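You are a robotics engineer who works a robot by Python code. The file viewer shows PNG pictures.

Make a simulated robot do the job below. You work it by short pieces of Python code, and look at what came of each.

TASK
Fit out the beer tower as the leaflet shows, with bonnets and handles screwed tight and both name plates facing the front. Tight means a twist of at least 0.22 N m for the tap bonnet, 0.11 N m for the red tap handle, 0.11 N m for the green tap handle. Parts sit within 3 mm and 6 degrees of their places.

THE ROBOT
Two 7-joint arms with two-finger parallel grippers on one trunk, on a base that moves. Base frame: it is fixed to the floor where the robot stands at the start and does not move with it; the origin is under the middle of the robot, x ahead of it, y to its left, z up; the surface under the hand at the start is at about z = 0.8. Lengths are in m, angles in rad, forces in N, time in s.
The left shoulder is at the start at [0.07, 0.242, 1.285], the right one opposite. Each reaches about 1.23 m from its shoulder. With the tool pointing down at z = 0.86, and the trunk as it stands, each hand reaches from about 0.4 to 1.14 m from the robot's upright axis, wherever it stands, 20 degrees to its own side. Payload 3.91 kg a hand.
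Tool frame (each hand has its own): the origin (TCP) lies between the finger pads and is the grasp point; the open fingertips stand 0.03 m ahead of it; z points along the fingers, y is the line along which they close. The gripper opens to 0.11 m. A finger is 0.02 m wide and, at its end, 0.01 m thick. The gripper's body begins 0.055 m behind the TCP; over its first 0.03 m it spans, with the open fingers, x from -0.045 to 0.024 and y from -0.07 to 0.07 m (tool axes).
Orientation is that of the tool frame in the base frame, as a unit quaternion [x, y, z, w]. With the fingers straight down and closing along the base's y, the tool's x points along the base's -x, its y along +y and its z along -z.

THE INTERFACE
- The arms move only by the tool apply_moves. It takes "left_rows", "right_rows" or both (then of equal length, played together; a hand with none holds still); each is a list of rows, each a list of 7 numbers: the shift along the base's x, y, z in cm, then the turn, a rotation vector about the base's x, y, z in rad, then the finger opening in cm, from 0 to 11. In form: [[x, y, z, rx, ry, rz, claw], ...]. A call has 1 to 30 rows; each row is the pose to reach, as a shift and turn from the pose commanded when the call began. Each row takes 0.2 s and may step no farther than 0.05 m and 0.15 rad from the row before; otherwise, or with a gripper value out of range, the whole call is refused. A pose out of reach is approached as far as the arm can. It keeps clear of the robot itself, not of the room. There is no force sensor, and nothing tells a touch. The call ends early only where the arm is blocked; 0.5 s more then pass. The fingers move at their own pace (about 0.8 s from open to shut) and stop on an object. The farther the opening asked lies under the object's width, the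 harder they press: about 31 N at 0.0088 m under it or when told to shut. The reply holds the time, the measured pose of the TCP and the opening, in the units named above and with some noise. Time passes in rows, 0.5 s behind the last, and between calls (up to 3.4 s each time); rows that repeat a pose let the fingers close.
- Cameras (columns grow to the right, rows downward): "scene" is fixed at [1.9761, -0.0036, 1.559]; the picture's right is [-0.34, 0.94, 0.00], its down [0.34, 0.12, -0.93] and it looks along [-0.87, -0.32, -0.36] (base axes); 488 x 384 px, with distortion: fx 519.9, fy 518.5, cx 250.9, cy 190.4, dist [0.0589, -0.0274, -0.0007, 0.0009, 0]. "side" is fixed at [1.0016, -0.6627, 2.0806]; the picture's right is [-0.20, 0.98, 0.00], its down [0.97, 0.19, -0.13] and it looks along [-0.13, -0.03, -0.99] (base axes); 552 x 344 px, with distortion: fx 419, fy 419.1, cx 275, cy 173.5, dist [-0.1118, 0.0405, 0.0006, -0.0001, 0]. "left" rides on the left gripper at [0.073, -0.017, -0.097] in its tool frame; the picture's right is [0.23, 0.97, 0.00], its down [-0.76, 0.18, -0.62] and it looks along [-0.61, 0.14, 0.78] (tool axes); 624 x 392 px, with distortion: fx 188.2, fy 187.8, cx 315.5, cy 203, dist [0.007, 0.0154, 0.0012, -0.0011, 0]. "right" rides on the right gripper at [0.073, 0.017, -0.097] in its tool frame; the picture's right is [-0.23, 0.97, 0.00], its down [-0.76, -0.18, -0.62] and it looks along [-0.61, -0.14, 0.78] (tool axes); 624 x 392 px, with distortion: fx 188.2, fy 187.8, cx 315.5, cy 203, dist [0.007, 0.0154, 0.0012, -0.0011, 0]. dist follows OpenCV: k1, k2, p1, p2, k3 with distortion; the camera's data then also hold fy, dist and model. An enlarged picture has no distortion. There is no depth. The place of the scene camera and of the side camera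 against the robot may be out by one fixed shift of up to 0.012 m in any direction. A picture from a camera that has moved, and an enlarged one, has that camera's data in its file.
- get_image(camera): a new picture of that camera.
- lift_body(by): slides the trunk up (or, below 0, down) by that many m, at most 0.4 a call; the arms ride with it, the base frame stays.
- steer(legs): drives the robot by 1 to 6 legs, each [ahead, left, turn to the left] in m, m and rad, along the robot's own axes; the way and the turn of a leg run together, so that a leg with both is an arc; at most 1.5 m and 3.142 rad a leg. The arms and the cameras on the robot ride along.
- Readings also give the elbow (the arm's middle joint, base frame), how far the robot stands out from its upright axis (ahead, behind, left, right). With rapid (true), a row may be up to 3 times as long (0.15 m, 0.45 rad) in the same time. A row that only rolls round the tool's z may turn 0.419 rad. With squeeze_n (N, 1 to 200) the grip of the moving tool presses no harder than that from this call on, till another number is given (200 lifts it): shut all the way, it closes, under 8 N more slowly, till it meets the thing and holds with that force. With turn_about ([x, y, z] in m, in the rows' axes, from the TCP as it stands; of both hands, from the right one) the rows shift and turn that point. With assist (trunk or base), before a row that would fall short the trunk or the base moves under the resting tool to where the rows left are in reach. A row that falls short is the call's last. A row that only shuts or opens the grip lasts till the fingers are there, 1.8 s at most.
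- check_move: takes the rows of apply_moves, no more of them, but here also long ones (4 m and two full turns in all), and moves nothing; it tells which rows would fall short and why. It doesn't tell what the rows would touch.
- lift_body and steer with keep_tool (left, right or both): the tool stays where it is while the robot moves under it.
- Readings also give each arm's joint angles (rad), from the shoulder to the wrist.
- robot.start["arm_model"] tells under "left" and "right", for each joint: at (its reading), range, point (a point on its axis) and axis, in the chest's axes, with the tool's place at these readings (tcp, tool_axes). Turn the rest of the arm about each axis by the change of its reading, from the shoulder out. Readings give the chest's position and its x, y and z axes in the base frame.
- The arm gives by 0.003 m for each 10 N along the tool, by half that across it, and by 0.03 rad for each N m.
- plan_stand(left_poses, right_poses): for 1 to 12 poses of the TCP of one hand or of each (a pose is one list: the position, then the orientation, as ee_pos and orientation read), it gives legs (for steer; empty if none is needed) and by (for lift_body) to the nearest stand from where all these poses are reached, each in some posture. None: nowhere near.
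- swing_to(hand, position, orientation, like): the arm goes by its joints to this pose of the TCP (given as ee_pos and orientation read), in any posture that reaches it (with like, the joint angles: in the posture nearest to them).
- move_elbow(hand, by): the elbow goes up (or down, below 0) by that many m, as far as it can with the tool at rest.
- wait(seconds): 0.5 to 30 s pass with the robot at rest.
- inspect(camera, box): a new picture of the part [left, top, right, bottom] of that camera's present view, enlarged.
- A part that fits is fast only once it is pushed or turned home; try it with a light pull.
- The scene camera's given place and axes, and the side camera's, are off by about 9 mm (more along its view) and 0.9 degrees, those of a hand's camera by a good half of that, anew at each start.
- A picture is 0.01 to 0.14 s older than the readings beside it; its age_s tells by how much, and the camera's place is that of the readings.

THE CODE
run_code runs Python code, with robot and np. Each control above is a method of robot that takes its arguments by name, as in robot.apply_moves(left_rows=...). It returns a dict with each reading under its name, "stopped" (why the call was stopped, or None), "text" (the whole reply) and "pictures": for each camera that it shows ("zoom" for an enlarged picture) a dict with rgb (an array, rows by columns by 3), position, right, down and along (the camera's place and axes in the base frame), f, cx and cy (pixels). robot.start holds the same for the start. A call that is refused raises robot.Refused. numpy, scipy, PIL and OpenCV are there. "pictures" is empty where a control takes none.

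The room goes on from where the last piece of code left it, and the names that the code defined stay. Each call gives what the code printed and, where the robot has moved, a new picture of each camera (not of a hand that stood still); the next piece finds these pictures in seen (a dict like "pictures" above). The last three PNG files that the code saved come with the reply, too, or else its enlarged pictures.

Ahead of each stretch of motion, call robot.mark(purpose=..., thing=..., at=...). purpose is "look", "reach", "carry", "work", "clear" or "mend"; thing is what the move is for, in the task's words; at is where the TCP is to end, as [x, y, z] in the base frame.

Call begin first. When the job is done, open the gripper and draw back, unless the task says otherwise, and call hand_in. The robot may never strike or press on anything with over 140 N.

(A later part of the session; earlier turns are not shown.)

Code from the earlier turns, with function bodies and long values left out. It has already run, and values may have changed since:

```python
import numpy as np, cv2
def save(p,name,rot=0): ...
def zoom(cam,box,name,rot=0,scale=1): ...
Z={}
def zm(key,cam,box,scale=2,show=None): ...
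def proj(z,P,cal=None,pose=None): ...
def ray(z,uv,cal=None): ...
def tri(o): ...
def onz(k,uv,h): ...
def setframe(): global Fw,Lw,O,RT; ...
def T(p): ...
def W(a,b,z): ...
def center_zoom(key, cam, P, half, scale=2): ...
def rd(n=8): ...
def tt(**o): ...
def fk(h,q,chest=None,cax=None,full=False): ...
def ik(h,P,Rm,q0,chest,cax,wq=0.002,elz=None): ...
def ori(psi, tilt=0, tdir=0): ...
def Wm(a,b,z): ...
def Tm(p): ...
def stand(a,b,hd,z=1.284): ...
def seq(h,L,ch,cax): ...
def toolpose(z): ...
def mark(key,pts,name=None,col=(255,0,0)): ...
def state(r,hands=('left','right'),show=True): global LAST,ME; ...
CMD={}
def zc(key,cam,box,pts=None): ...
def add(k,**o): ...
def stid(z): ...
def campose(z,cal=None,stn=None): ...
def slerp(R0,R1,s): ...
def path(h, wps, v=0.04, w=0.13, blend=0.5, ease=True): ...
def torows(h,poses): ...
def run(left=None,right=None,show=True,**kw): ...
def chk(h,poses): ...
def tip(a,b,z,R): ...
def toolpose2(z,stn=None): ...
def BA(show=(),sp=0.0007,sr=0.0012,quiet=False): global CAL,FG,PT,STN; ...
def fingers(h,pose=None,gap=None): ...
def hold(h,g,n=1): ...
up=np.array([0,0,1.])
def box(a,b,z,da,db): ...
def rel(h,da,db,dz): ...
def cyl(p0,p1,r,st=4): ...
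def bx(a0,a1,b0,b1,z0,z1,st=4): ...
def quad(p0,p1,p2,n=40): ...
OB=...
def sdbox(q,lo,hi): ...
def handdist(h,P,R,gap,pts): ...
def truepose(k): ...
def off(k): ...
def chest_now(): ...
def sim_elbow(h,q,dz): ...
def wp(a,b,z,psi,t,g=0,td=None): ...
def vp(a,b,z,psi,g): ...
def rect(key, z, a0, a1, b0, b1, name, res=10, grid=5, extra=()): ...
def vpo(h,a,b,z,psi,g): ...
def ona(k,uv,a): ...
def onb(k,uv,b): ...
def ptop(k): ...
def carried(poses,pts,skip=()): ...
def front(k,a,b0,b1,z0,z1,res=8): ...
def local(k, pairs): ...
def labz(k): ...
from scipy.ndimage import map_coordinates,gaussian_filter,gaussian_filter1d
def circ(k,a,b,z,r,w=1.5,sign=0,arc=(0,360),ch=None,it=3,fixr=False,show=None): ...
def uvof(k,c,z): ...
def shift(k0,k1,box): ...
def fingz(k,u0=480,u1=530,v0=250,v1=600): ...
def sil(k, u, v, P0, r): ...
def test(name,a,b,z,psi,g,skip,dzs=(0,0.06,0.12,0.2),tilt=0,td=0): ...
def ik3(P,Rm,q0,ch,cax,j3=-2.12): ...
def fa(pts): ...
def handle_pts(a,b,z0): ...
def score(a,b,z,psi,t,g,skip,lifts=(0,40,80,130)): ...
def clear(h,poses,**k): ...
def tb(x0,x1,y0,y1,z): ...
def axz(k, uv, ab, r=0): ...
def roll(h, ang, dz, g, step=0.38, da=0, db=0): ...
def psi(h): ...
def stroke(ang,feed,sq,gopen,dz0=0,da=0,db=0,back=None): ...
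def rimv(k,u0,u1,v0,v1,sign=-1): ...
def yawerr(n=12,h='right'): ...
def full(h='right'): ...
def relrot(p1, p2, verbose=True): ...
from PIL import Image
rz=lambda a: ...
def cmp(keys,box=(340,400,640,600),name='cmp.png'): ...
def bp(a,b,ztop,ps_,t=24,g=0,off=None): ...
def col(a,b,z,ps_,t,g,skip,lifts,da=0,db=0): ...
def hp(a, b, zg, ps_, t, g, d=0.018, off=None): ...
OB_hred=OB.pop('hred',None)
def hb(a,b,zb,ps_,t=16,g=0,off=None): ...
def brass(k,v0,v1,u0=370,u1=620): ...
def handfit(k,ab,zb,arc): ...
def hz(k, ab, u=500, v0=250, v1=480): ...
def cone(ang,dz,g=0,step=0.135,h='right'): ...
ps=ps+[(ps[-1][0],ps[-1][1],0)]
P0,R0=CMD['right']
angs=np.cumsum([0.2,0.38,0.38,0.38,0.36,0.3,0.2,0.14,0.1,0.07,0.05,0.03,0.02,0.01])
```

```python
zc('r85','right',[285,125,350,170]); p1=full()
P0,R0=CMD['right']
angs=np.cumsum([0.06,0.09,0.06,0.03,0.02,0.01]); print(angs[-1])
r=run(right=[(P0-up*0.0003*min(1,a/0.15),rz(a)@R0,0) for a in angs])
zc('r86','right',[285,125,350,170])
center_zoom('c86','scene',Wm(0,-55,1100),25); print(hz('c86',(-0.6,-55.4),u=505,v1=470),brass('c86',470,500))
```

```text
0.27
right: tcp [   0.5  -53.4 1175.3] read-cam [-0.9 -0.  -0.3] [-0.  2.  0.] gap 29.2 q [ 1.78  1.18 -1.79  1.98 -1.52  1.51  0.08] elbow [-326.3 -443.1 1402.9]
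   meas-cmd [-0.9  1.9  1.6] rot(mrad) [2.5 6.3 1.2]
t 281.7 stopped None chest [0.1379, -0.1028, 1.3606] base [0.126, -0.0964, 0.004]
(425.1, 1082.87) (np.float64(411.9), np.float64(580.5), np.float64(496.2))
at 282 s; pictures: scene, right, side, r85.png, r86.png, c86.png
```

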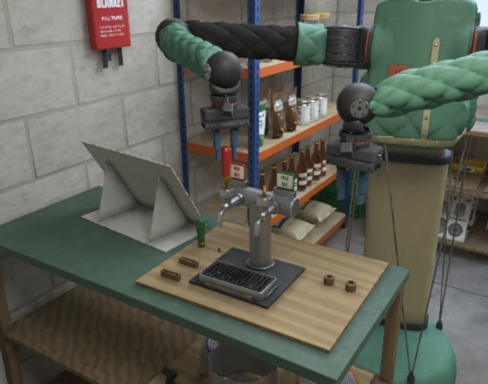

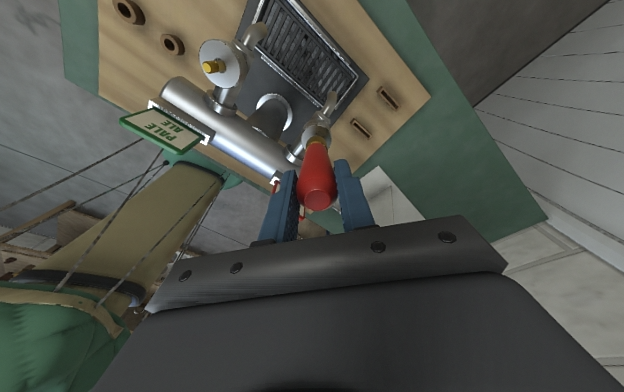

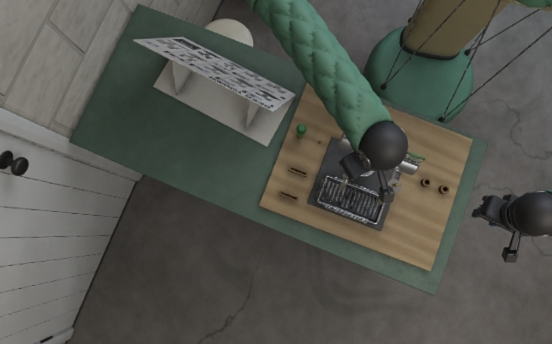

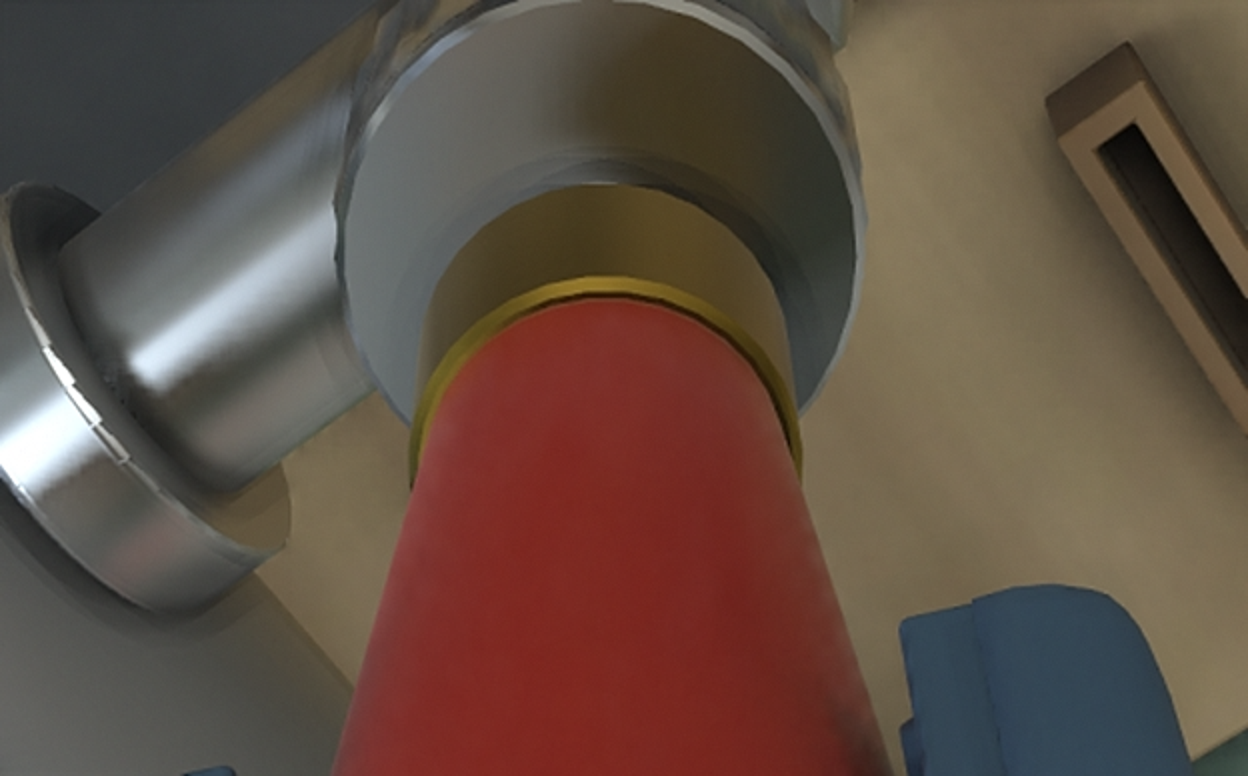

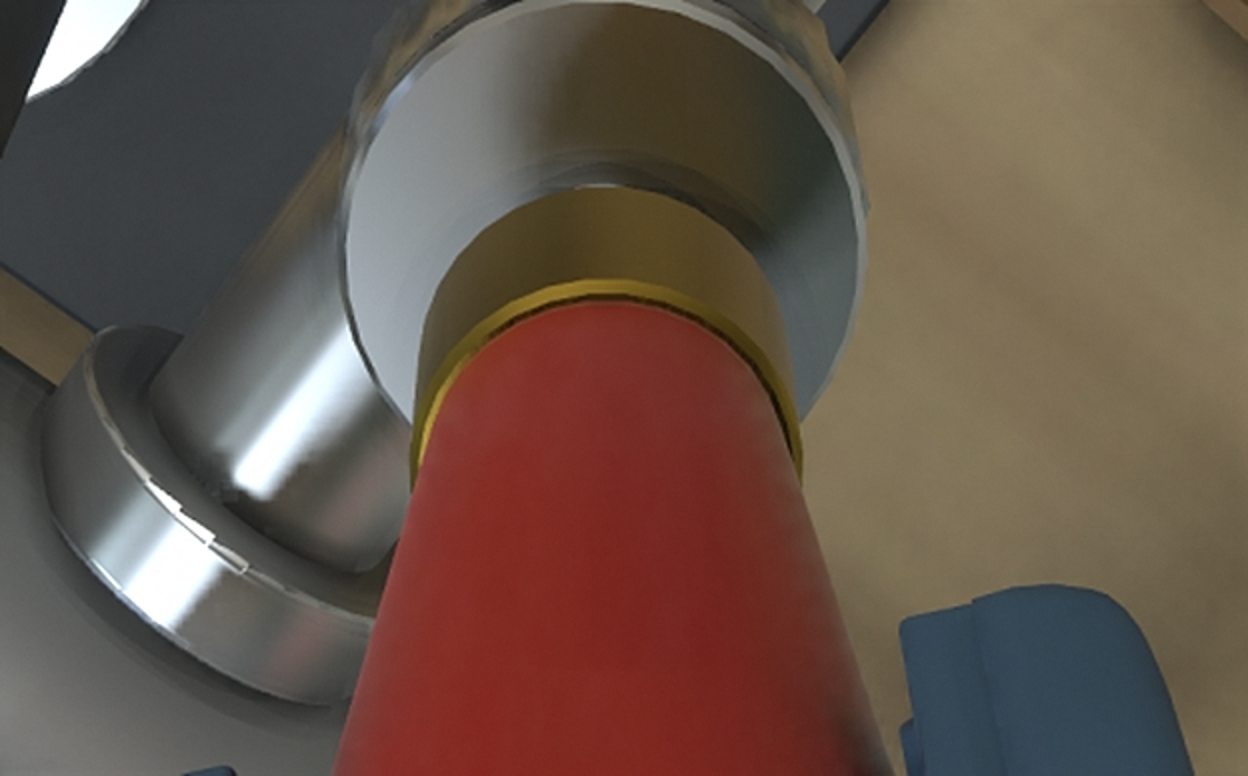

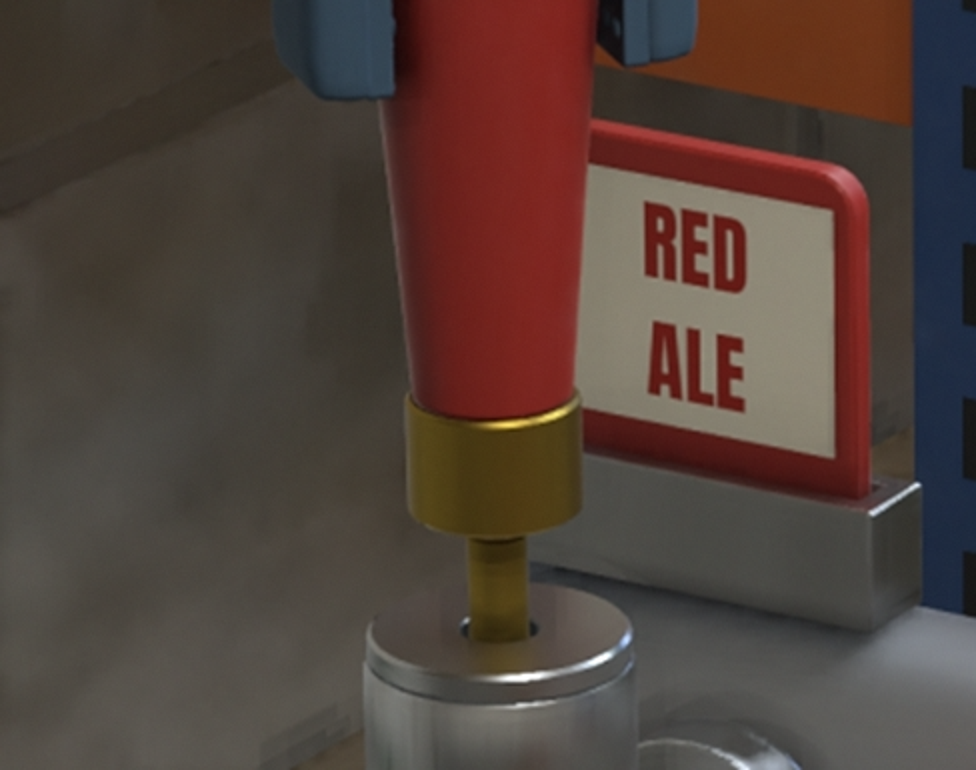

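```python
def facet(k,c0,r0,arc,ch,sign,w=10):
    z=Z[k]; s=z['scale']; g=gaussian_filter(z['rgb'].astype(float)@np.array(ch,float),0.6)
    th_=np.radians(np.arange(arc[0],arc[1],0.5)); rr=r0+np.linspace(-w,w,161)
    U=c0[0]+np.outer(np.sin(th_),rr); V=c0[1]-np.outer(np.cos(th_),rr)
    d=gaussian_filter1d(map_coordinates(g,[(V+.5)/s-.5,(U+.5)/s-.5],order=3),6,axis=1,order=1,mode='nearest')*sign
    e=rr[d.argmax(1)]; x=np.degrees(th_); res=e-np.polyval(np.polyfit(x,e,5),x); res=np.clip(res,-1.5,1.5)
    out=[]
    for per in np.arange(8,20,0.25):
        cc=(res*np.exp(-2j*np.pi*x/per)).mean(); out.append((abs(cc),per,-np.angle(cc)/2/np.pi*per))
    out.sort(reverse=True); return x,res,out
curves=[]
for k,dv in(('r85',0),('r86',3)):
    x,res,out=facet(k,(605,372+dv),187,(-65,60),(1,0.5,-1.5),-1); print(k,[tuple(np.round(o,2)) for o in out[:3]]); curves.append(res)
for k,dv in(('r85',0),('r86',3)):
    x2,res,out=facet(k,(606,473+dv),196,(-60,40),(1,1,0),-1); print(k,'top ring',[tuple(np.round(o,2)) for o in out[:3]]); curves.append(res)
im=np.full((640,1000,3),255,np.uint8)
for i,res in enumerate(curves):
    cv2.polylines(im,[np.c_[np.arange(len(res))*4,80+160*i-res*50].astype(np.int32)],False,(0,0,0),1)
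for gx in range(0,1000,80): cv2.line(im,(gx,0),(gx,640),(200,200,255),1)
Image.fromarray(im).save('prof.png')
```

```text
r85 [(np.float64(0.19), np.float64(11.5), np.float64(5.52)), (np.float64(0.18), np.float64(11.25), np.float64(5.39)), (np.float64(0.17), np.float64(11.75), np.float64(5.62))]
r86 [(np.float64(0.19), np.float64(11.25), np.float64(5.47)), (np.float64(0.18), np.float64(11.5), np.float64(5.62)), (np.float64(0.16), np.float64(11.0), np.float64(5.35))]
r85 top ring [(np.float64(0.14), np.float64(11.75), np.float64(-5.48)), (np.float64(0.14), np.float64(11.5), np.float64(-5.7)), (np.float64(0.13), np.float64(12.0), np.float64(-5.3))]
r86 top ring [(np.float64(0.25), np.float64(13.25), np.float64(-6.08)), (np.float64(0.25), np.float64(16.0), np.float64(3.21)), (np.float64(0.24), np.float64(15.75), np.float64(2.78))]
at 282 s; pictures: prof.png
```

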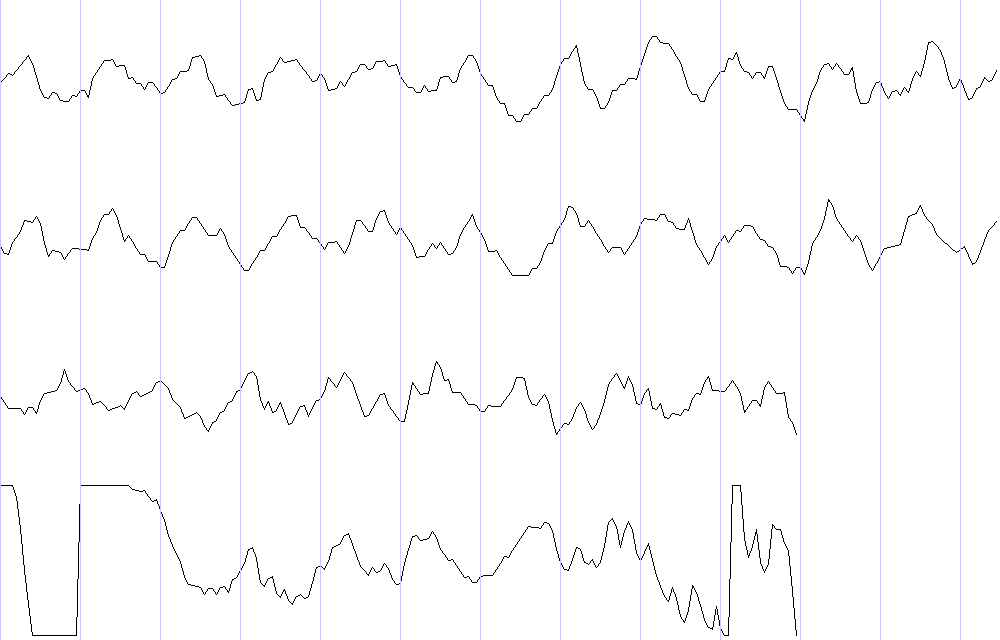

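```python
robot.mark(purpose='work',thing='red tap handle',at=list(map(float,rel('right',0,0,-0.8))))
P0,R0=CMD['right']
angs=np.cumsum([0.2,0.38,0.38,0.38,0.38,0.38,0.32,0.2,0.1,0.05,0.025,0.01]); print(angs[-1])
r=run(right=[(P0+RT@np.array([0,-0.3,-0.9])/1000*min(1,a/2.0),rz(a)@R0,0) for a in angs])
zc('r87','right',[285,125,350,170])
center_zoom('c87','scene',Wm(0,-55,1100),25); print(hz('c87',(-0.6,-55.4),u=505,v1=470),brass('c87',470,500))
```

```text
2.8049999999999997
right: tcp [  -1.5  -56.3 1174.6] read-cam [-1.2  0.4 -1.3] [-3.  2. -2.] gap 29.2 q [ 1.79  1.18 -1.81  1.99 -1.52  1.5   2.88] elbow [-328.6 -443.7 1401.4]
   meas-cmd [-2.9 -0.7  1.8] rot(mrad) [ 2.  -4.7  0.6]
t 284.3 stopped None chest [0.1371, -0.1012, 1.3591] base [0.126, -0.0964, 0.004]
(429.6, 1082.25) (np.float64(413.1), np.float64(581.5), np.float64(497.3))
at 284 s; pictures: scene, right, side, r87.png, c87.png
```

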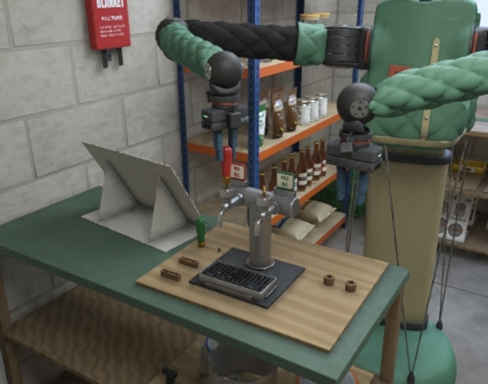

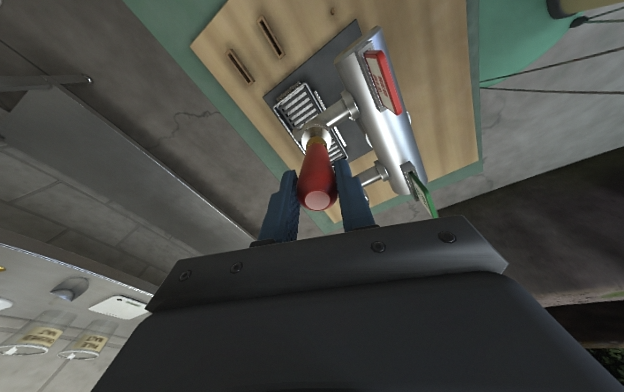

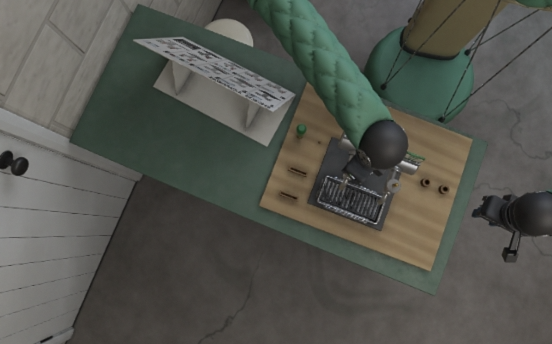

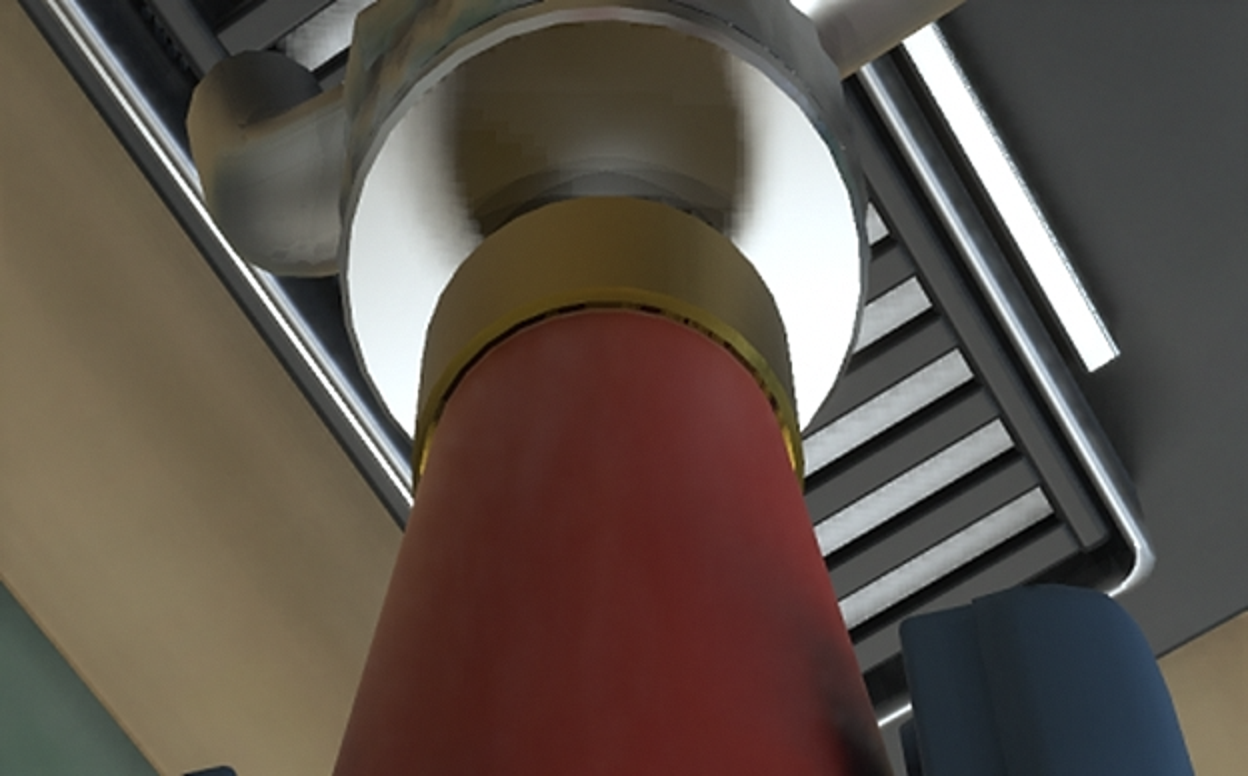

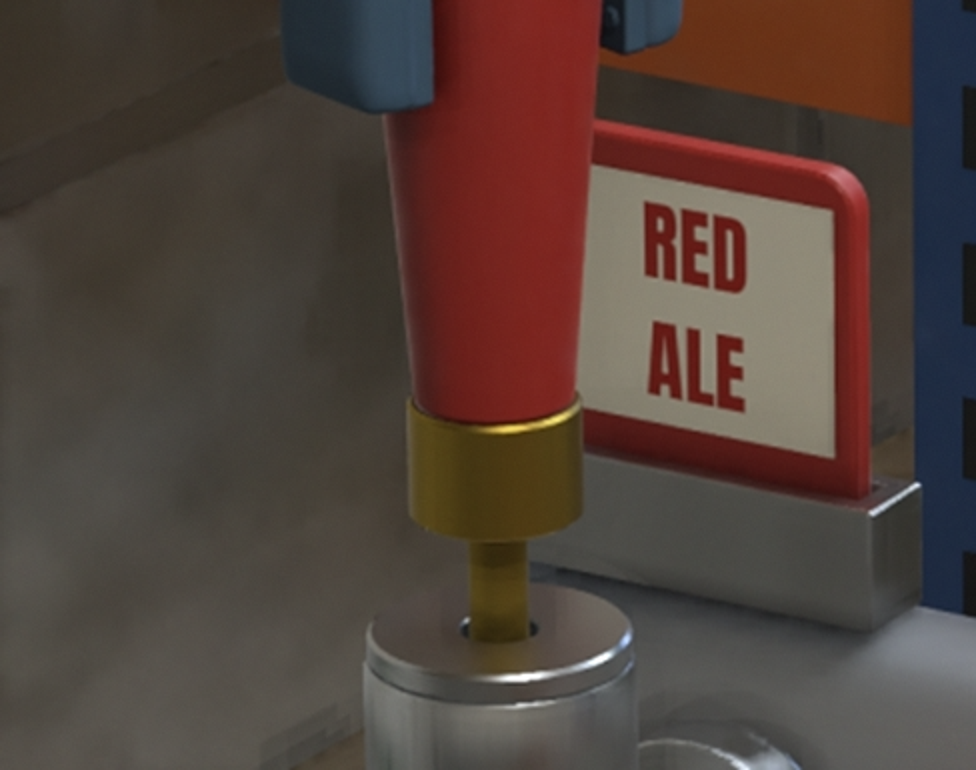

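```python
robot.mark(purpose='work',thing='red tap handle',at=list(map(float,rel('right',0,0,-0.4))))
run(right=hold('right',0.040,1),show=False)
ps=roll('right',-5.72,0.9,0.040,step=0.40)
ps=ps+[(ps[-1][0],ps[-1][1],0)]
run(right=ps,squeeze_n=200)
zc('r88','right',[285,125,350,170])
P0,R0=CMD['right']
angs=np.cumsum([0.2,0.38,0.38,0.38,0.38,0.36,0.3,0.22,0.16,0.12,0.08,0.05,0.03,0.02,0.01]); print(angs[-1])
r=run(right=[(P0-up*0.0014*min(1,a/1.5),rz(a)@R0,0) for a in angs])
zc('r89','right',[285,125,350,170])
center_zoom('c89','scene',Wm(0,-55,1100),25); print(hz('c89',(-0.6,-55.4),u=505,v1=470),brass('c89',470,500))
```

```text
right: tcp [  -0.2  -54.1 1176. ] read-cam [-1.  -0.4  1. ] [-1.  1.  0.] gap 29.2 q [ 1.73  1.18 -1.74  1.98 -1.53  1.52 -2.84] elbow [-323.8 -443.1 1396.1]
   meas-cmd [-1.6  1.5  2.3] rot(mrad) [-2.7 -0.1  3.9]
t 289.2 stopped None chest [0.1372, -0.1032, 1.3607] base [0.126, -0.0964, 0.004]
3.07
right: tcp [  -0.6  -55.  1173.9] read-cam [ 0.6 -0.2 -0.8] [ 1.  1. -3.] gap 29.2 q [ 1.78  1.18 -1.8   1.98 -1.52  1.51  0.22] elbow [-326.7 -443.2 1398.6]
   meas-cmd [-2.   0.6  1.6] rot(mrad) [-0.6  2.4 12.2]
t 292.5 stopped None chest [0.136, -0.102, 1.3578] base [0.126, -0.0964, 0.004]
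(433.5, 1081.71) (np.float64(411.5), np.float64(580.5), np.float64(496.0))
at 293 s; pictures: scene, right, side, r88.png, r89.png, c89.png
```

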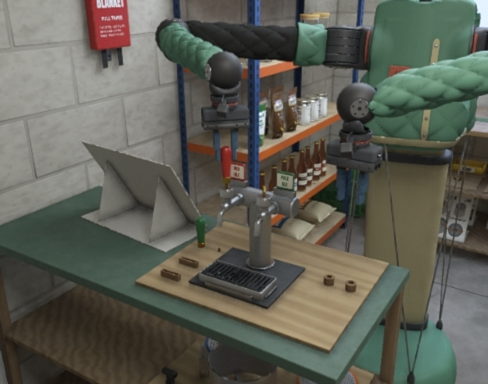

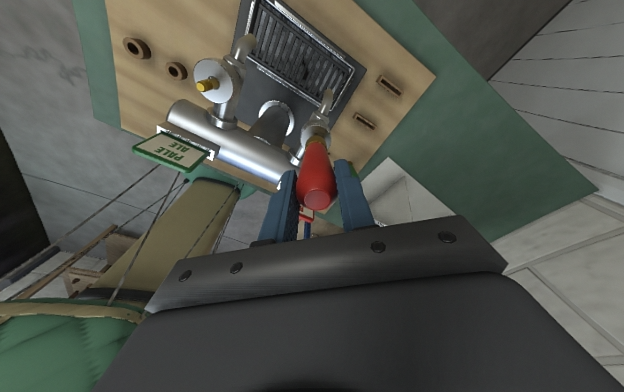

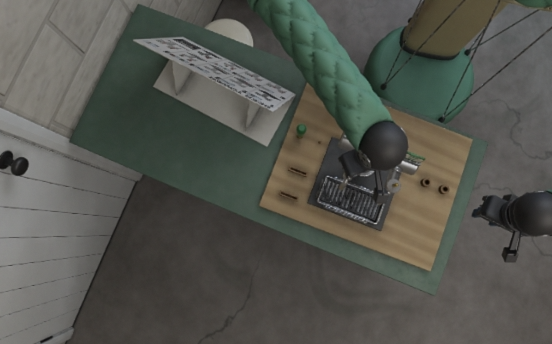

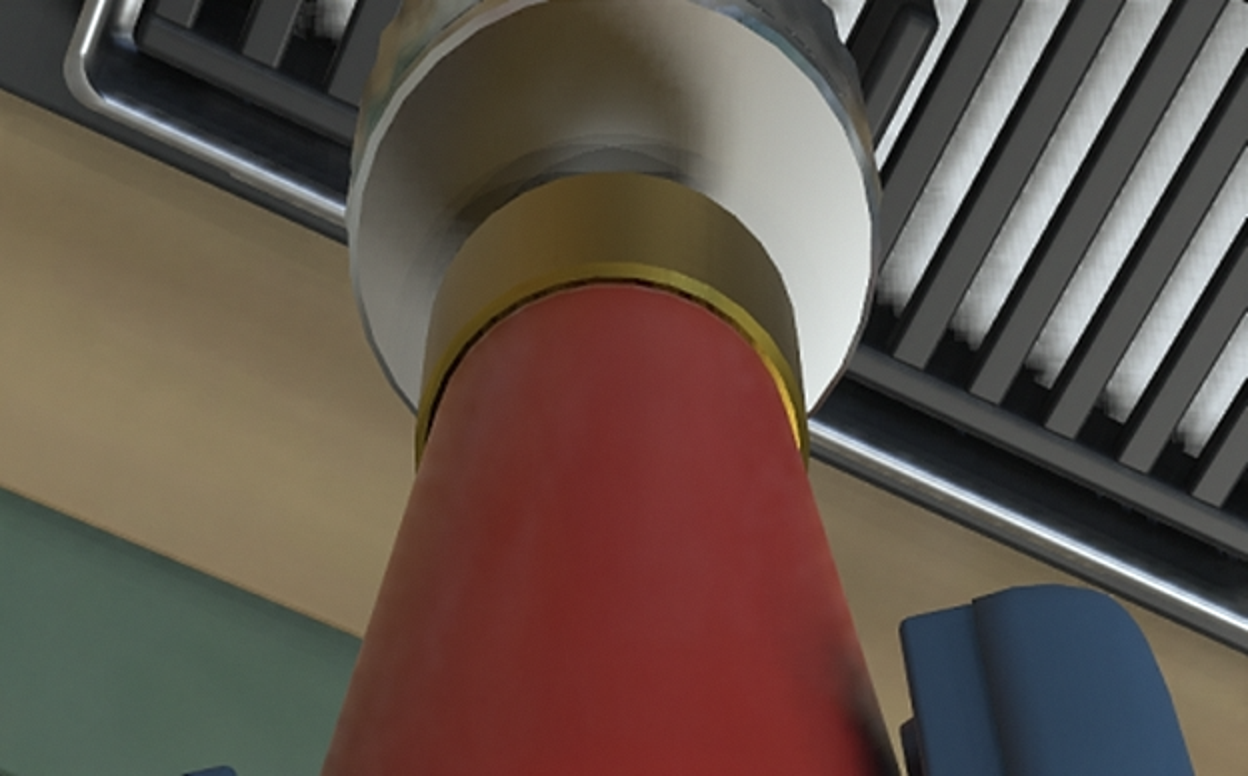

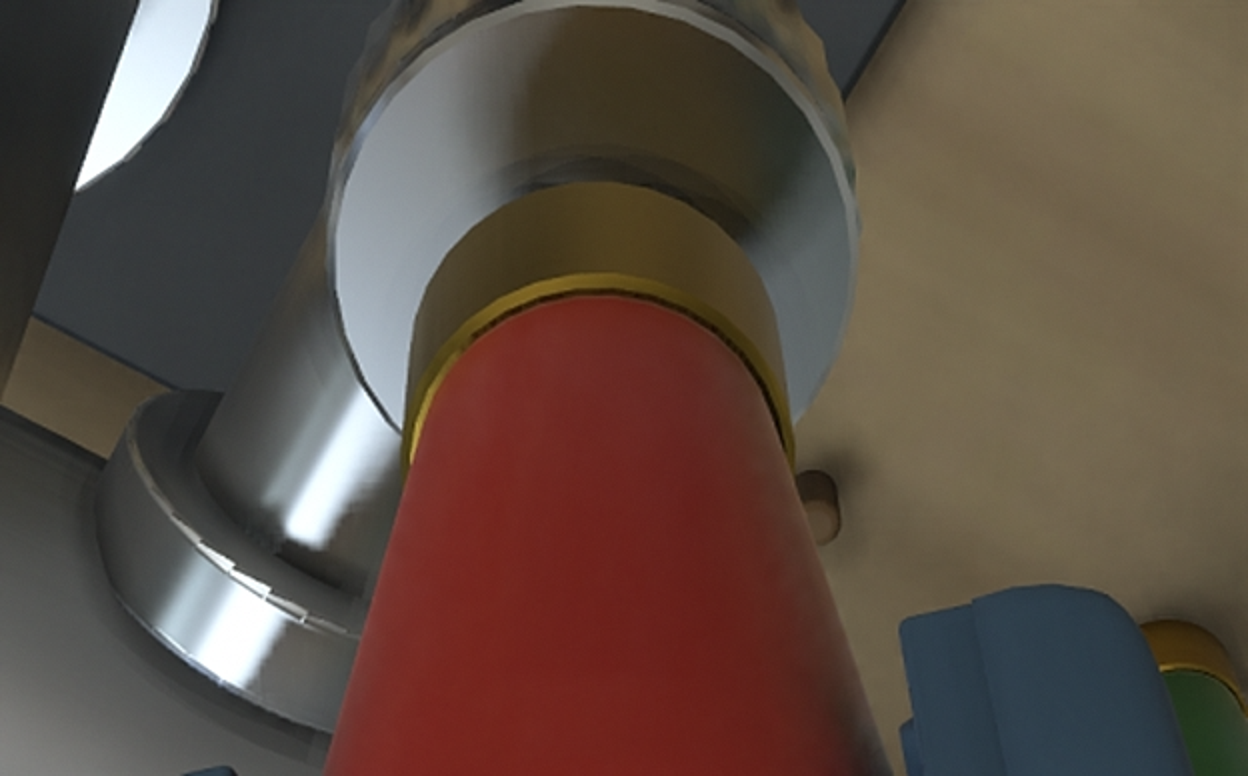

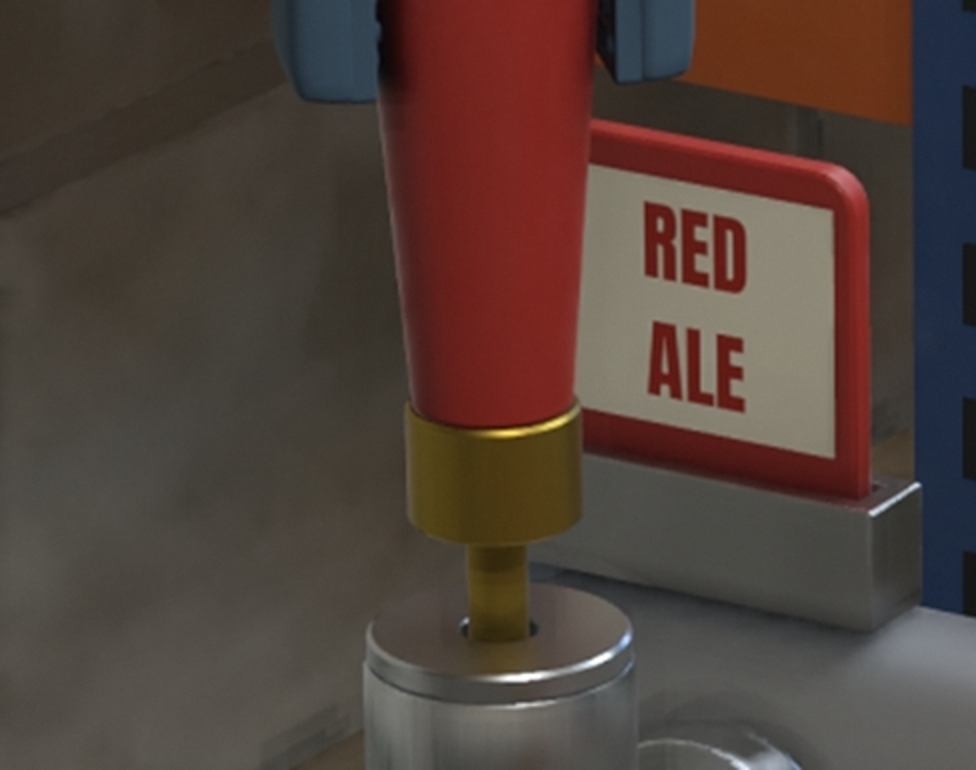

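```python
pc=full()
robot.mark(purpose='clear',thing='red tap handle',at=list(map(float,CMD['right'][0])))
r=run(right=hold('right',0.044,1))
pd=full(); relrot(pc,pd)
center_zoom('c90','scene',Wm(0,-55,1135),36)
OB['hredT']=OB_hred-np.array([-95.6,-148.4,904.8])+np.array([-0.8,-55.3,1176.5])
print(OB['hredT'].min(0),OB['hredT'].max(0))
hg=Tm(onz('r70',(503,553),0.9041)); print(hg, circ('r70',hg[0],hg[1],904.1,8.35,w=1.0,sign=-1,ch=(1,0,1)))
pc_=Tm(CMD['right'][0]); p0=psi('right'); print(p0)
w=[vp(pc_[0],pc_[1],1200,p0,0.044), hp(-45,-135,1195,54,0,0.043), hp(-94,-190,1090,58,0,0.042), hp(-96.6,-196,990,58,0,0.042), hp(-96.6,-212.6,928,58,0,0.042)]
ps=path('right',w,v=0.04,w=0.13,blend=0.5)
qe=clear('right',ps,thr=45); chk('right',ps)
for P,R,g in ps: print(Tm(P+R[:,2]*0.03))
clear('right',[hp(-96.6,-213.6,z,58,0,0.042) for z in(920,900,887)],q=qe,thr=45)
```

```text
right: tcp [  -0.5  -53.5 1172.7] read-cam [-0.6  1.  -1. ] [-0.  1. -0.] gap 44.3 q [ 1.78  1.18 -1.8   1.98 -1.52  1.51  0.23] elbow [-326.7 -443.2 1398.6]
   meas-cmd [-1.9  2.1  0.4] rot(mrad) [-2.3  4.5  0.2]
t 293.7 stopped None chest [0.1375, -0.1024, 1.3572] base [0.126, -0.0964, 0.004]
n 247 rot mrad [ -2.1   0.2 -11.1] shift mm [ 0.76 -0.03 -2.47] med res 0.125
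[ -16.4  -70.8 1081.2] [  14.6  -39.8 1176.6]
r70 circle [ -95.99 -212.55    8.4 ] inliers 1.0
[ -96.2 -213.   904.1] [ -95.9873 -212.5453    8.4017]
42.25857705101468
right 14 {'bar': (32.4, 'cam', 13), 'holdR': (39.0, 'cam', 12), 'leaflet': (20.7, 'block', 13), 'hgrn': (15.7, 'finger', 13), 'predT': (37.5, 'cam', 10), 'hredT': (5.9, 'finger', 0)}
   q min [ 1.56  1.18 -2.    1.97 -1.78  1.17 -0.22] max [ 1.84  1.49 -1.77  2.11 -1.47  1.59  0.22] end elbow [-443. -513. 1338.]
14 rows: every row is in reach
[   1.4  -55.6 1151.5]
[   0.4  -57.4 1175.6]
[  -8.   -72.3 1192.3]
[ -24.1 -101.1 1189.2]
[ -41.2 -129.2 1176. ]
[ -56.6 -150.  1152. ]
[ -70.1 -165.3 1123. ]
[ -83.5 -180.4 1091.9]
[ -91.3 -189.7 1058. ]
[ -93.4 -193.1 1021.3]
[ -94.2 -196.6  984.3]
[ -94.6 -203.4  948.2]
[ -94.6 -210.1  922.9]
[ -94.6 -212.4  914.2]
right 3 {'bar': (27.3, 'cam', 2), 'holdR': (41.8, 'cam', 0), 'leaflet': (18.7, 'block', 2), 'hgrn': (5.4, 'finger', 2)}
   q min [ 1.51  1.41 -2.03  1.98 -1.81  1.1  -0.22] max [ 1.55  1.44 -2.01  2.01 -1.78  1.16 -0.21] end elbow [-427. -506. 1331.]
at 294 s; pictures: scene, right, side, c90.png
```

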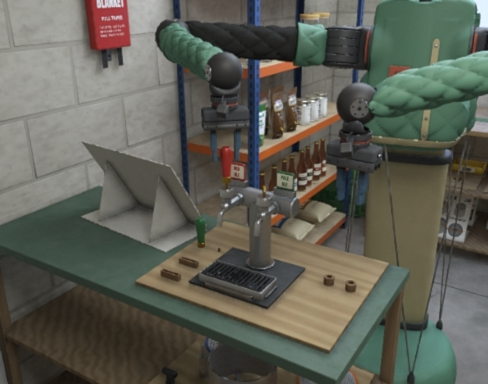

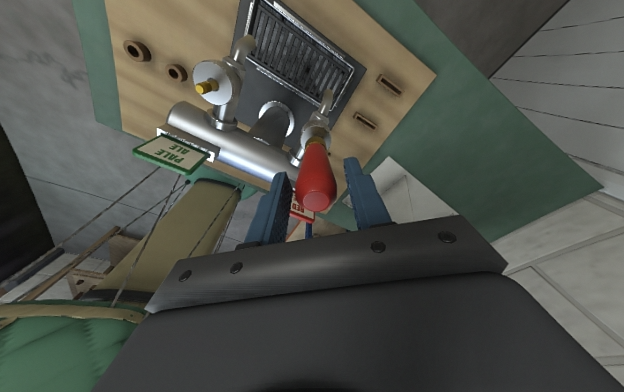

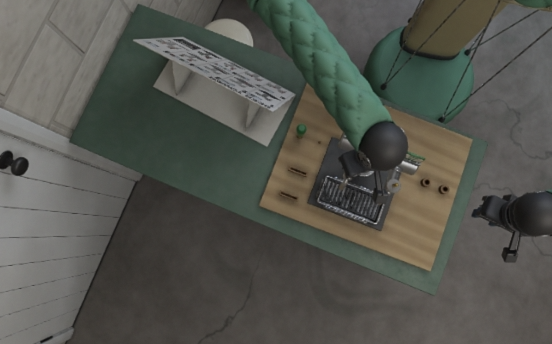

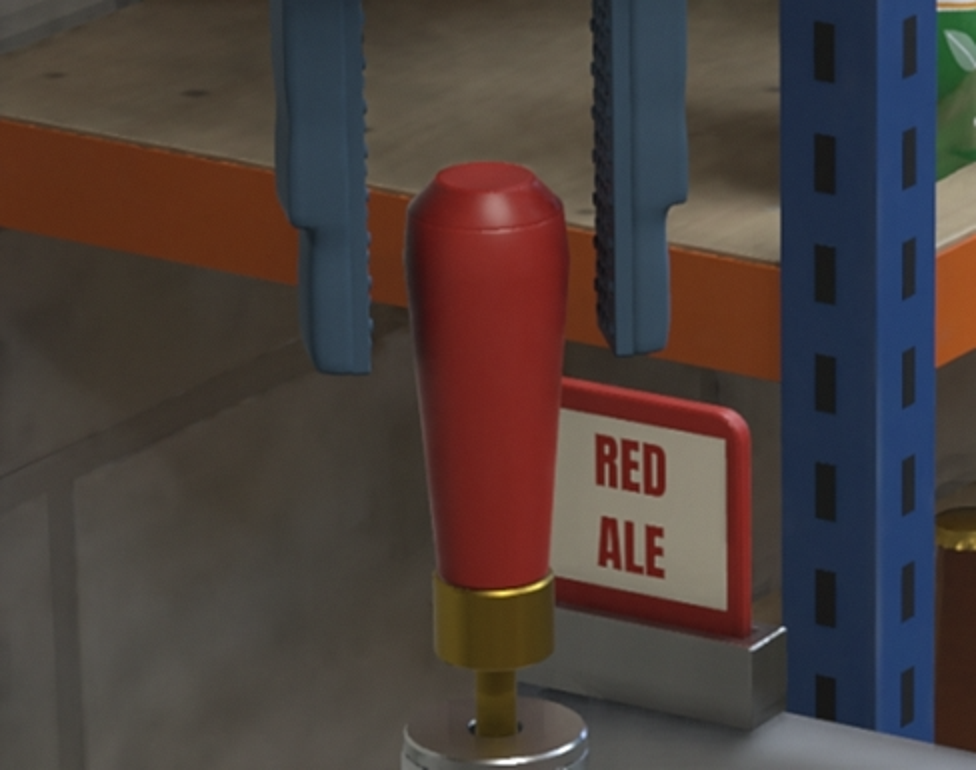

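```python
w=[vp(pc_[0],pc_[1],1205,p0,0.044), hp(-48,-135,1195,54,0,0.043), hp(-94,-190,1090,58,0,0.042), hp(-96.3,-197,990,58,0,0.042), hp(-96.3,-212.2,926,58,0,0.042)]
ps=path('right',w,v=0.038,w=0.13,blend=0.5)
qe=clear('right',ps,thr=45)
robot.mark(purpose='reach',thing='green tap handle',at=list(map(float,hp(-96.3,-213,887,58,0,0)[0])))
r=run(right=ps)
zc('r91','right',[255,115,375,210],[Wm(-96.3,-213,904.1)])
center_zoom('c91','scene',Wm(-96,-213,900),32)
```

```text
right 14 {'bar': (31.4, 'cam', 13), 'holdR': (38.9, 'cam', 12), 'leaflet': (20.7, 'block', 13), 'hgrn': (14.4, 'finger', 13), 'predT': (38.4, 'cam', 10), 'hredT': (5.9, 'finger', 0)}
   q min [ 1.55  1.18 -2.01  1.97 -1.78  1.17 -0.22] max [ 1.84  1.49 -1.76  2.11 -1.46  1.59  0.22] end elbow [-441. -512. 1338.]
right: tcp [ -97.1 -212.   942.7] read-cam [ 0.8  1.5 -0.6] [2. 4. 1.] gap 42.5 q [ 1.5   1.44 -1.95  2.02 -1.8   1.16 -0.2 ] elbow [-448.4 -509.4 1342.3]
   meas-cmd [-2.8 -0.   0.5] rot(mrad) [-1.2  0.  -2.9]
t 297.1 stopped None chest [0.1364, -0.1035, 1.3625] base [0.126, -0.0964, 0.004]
at 297 s; pictures: scene, right, side, r91.png, c91.png
```

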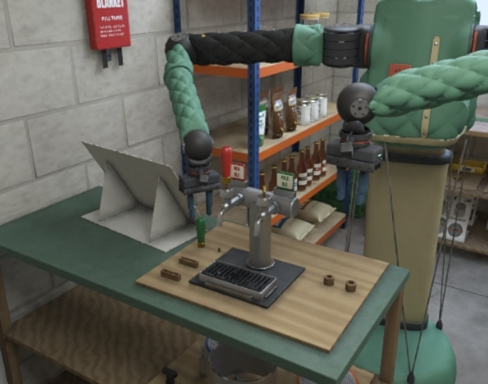

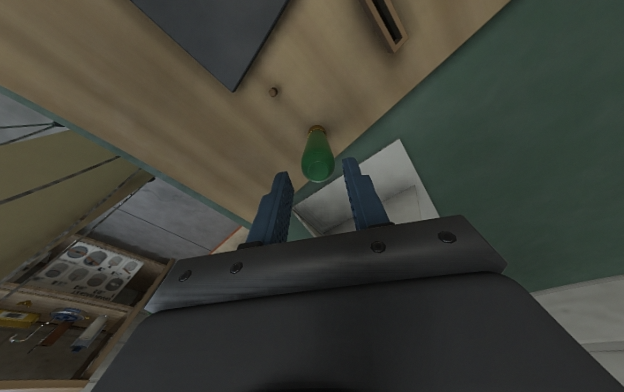

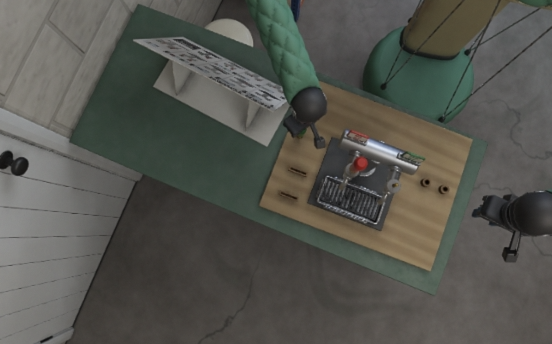

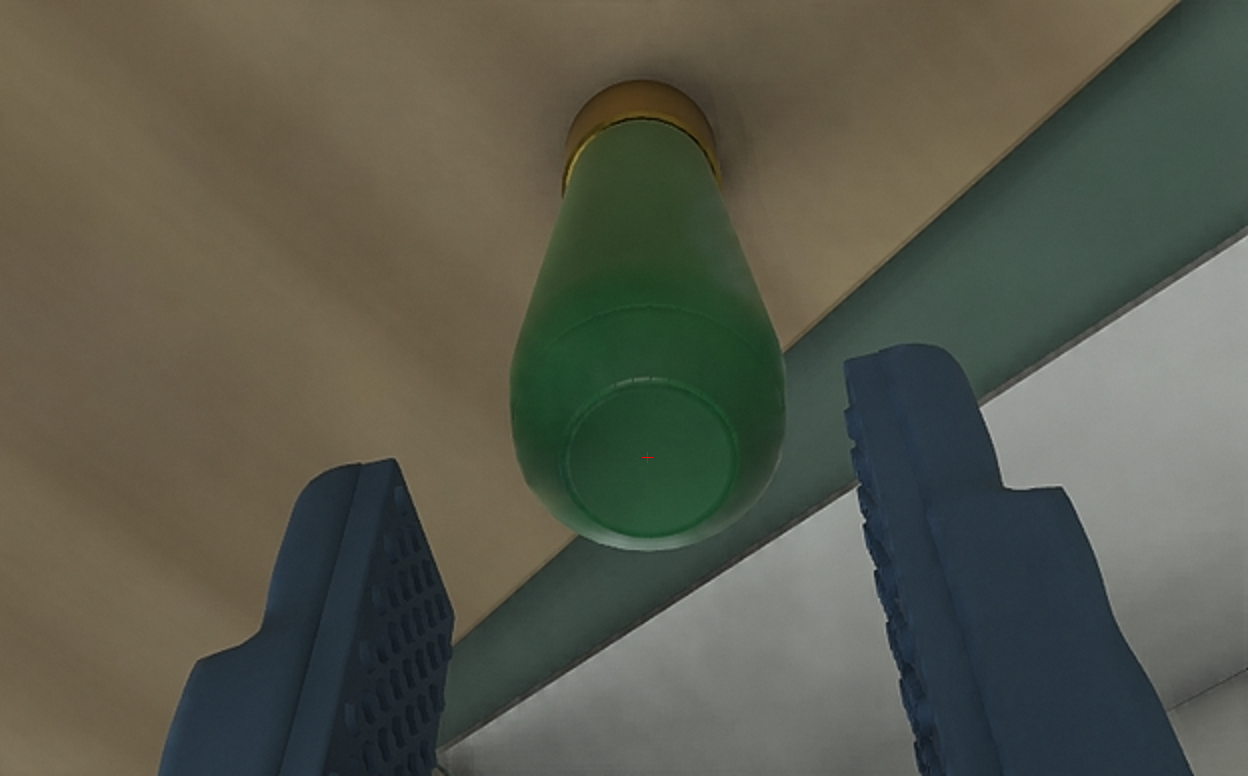

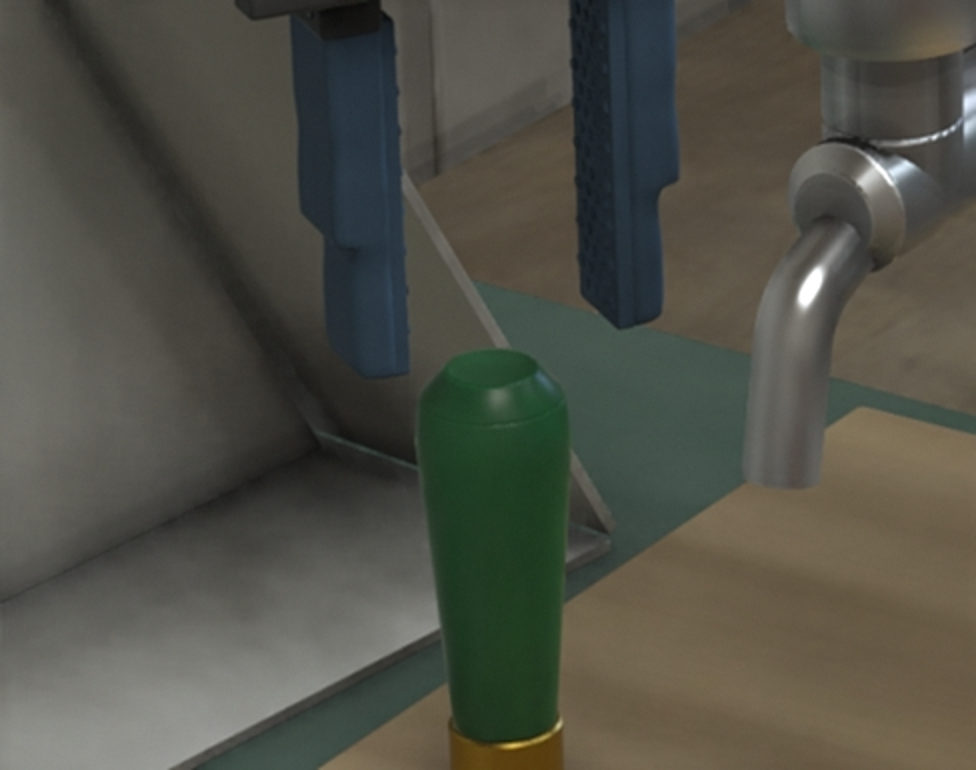

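```python
tp,tR=truepose('r91'); t_=Tm(tp+tR[:,2]*0.018)
hg=Tm(onz('r91',(651,460),0.9041)); c=circ('r91',hg[0],hg[1],904.1,8.35,w=1.0,sign=-1,ch=(1,0.5,1))
d=c[:2]-t_[:2]; print(t_,d)
assert np.linalg.norm(d)<3
Pg=rel('right',d[0],d[1],886.5-t_[2]-0.5); Rg=CMD['right'][1]
ps=path('right',[(Pg,Rg,0.041)],v=0.013)
robot.mark(purpose='reach',thing='green tap handle',at=list(map(float,Pg)))
r=run(right=ps+[(Pg,Rg,0.041),(Pg,Rg,0)],squeeze_n=24)
zc('r92','right',[245,100,385,215])
center_zoom('c92','scene',Wm(-96,-213,860),32)
```

```text
r91 circle [ -96.66 -213.4     8.48] inliers 0.99
[ -97.1 -212.1  924.7] [ 0.4437 -1.2982]
right: tcp [ -97.3 -212.4  904.2] read-cam [ 1.3  1.4 -1.3] [-0.  3. -1.] gap 29.4 q [ 1.44  1.41 -1.96  1.98 -1.83  1.1  -0.2 ] elbow [-434.6 -504.1 1335.3]
   meas-cmd [-3.5  0.9  0.7] rot(mrad) [-2.1  4.9 -2.7]
t 299.4 stopped None chest [0.1367, -0.1036, 1.3625] base [0.126, -0.0964, 0.004]
at 299 s; pictures: scene, right, side, r92.png, c92.png
```

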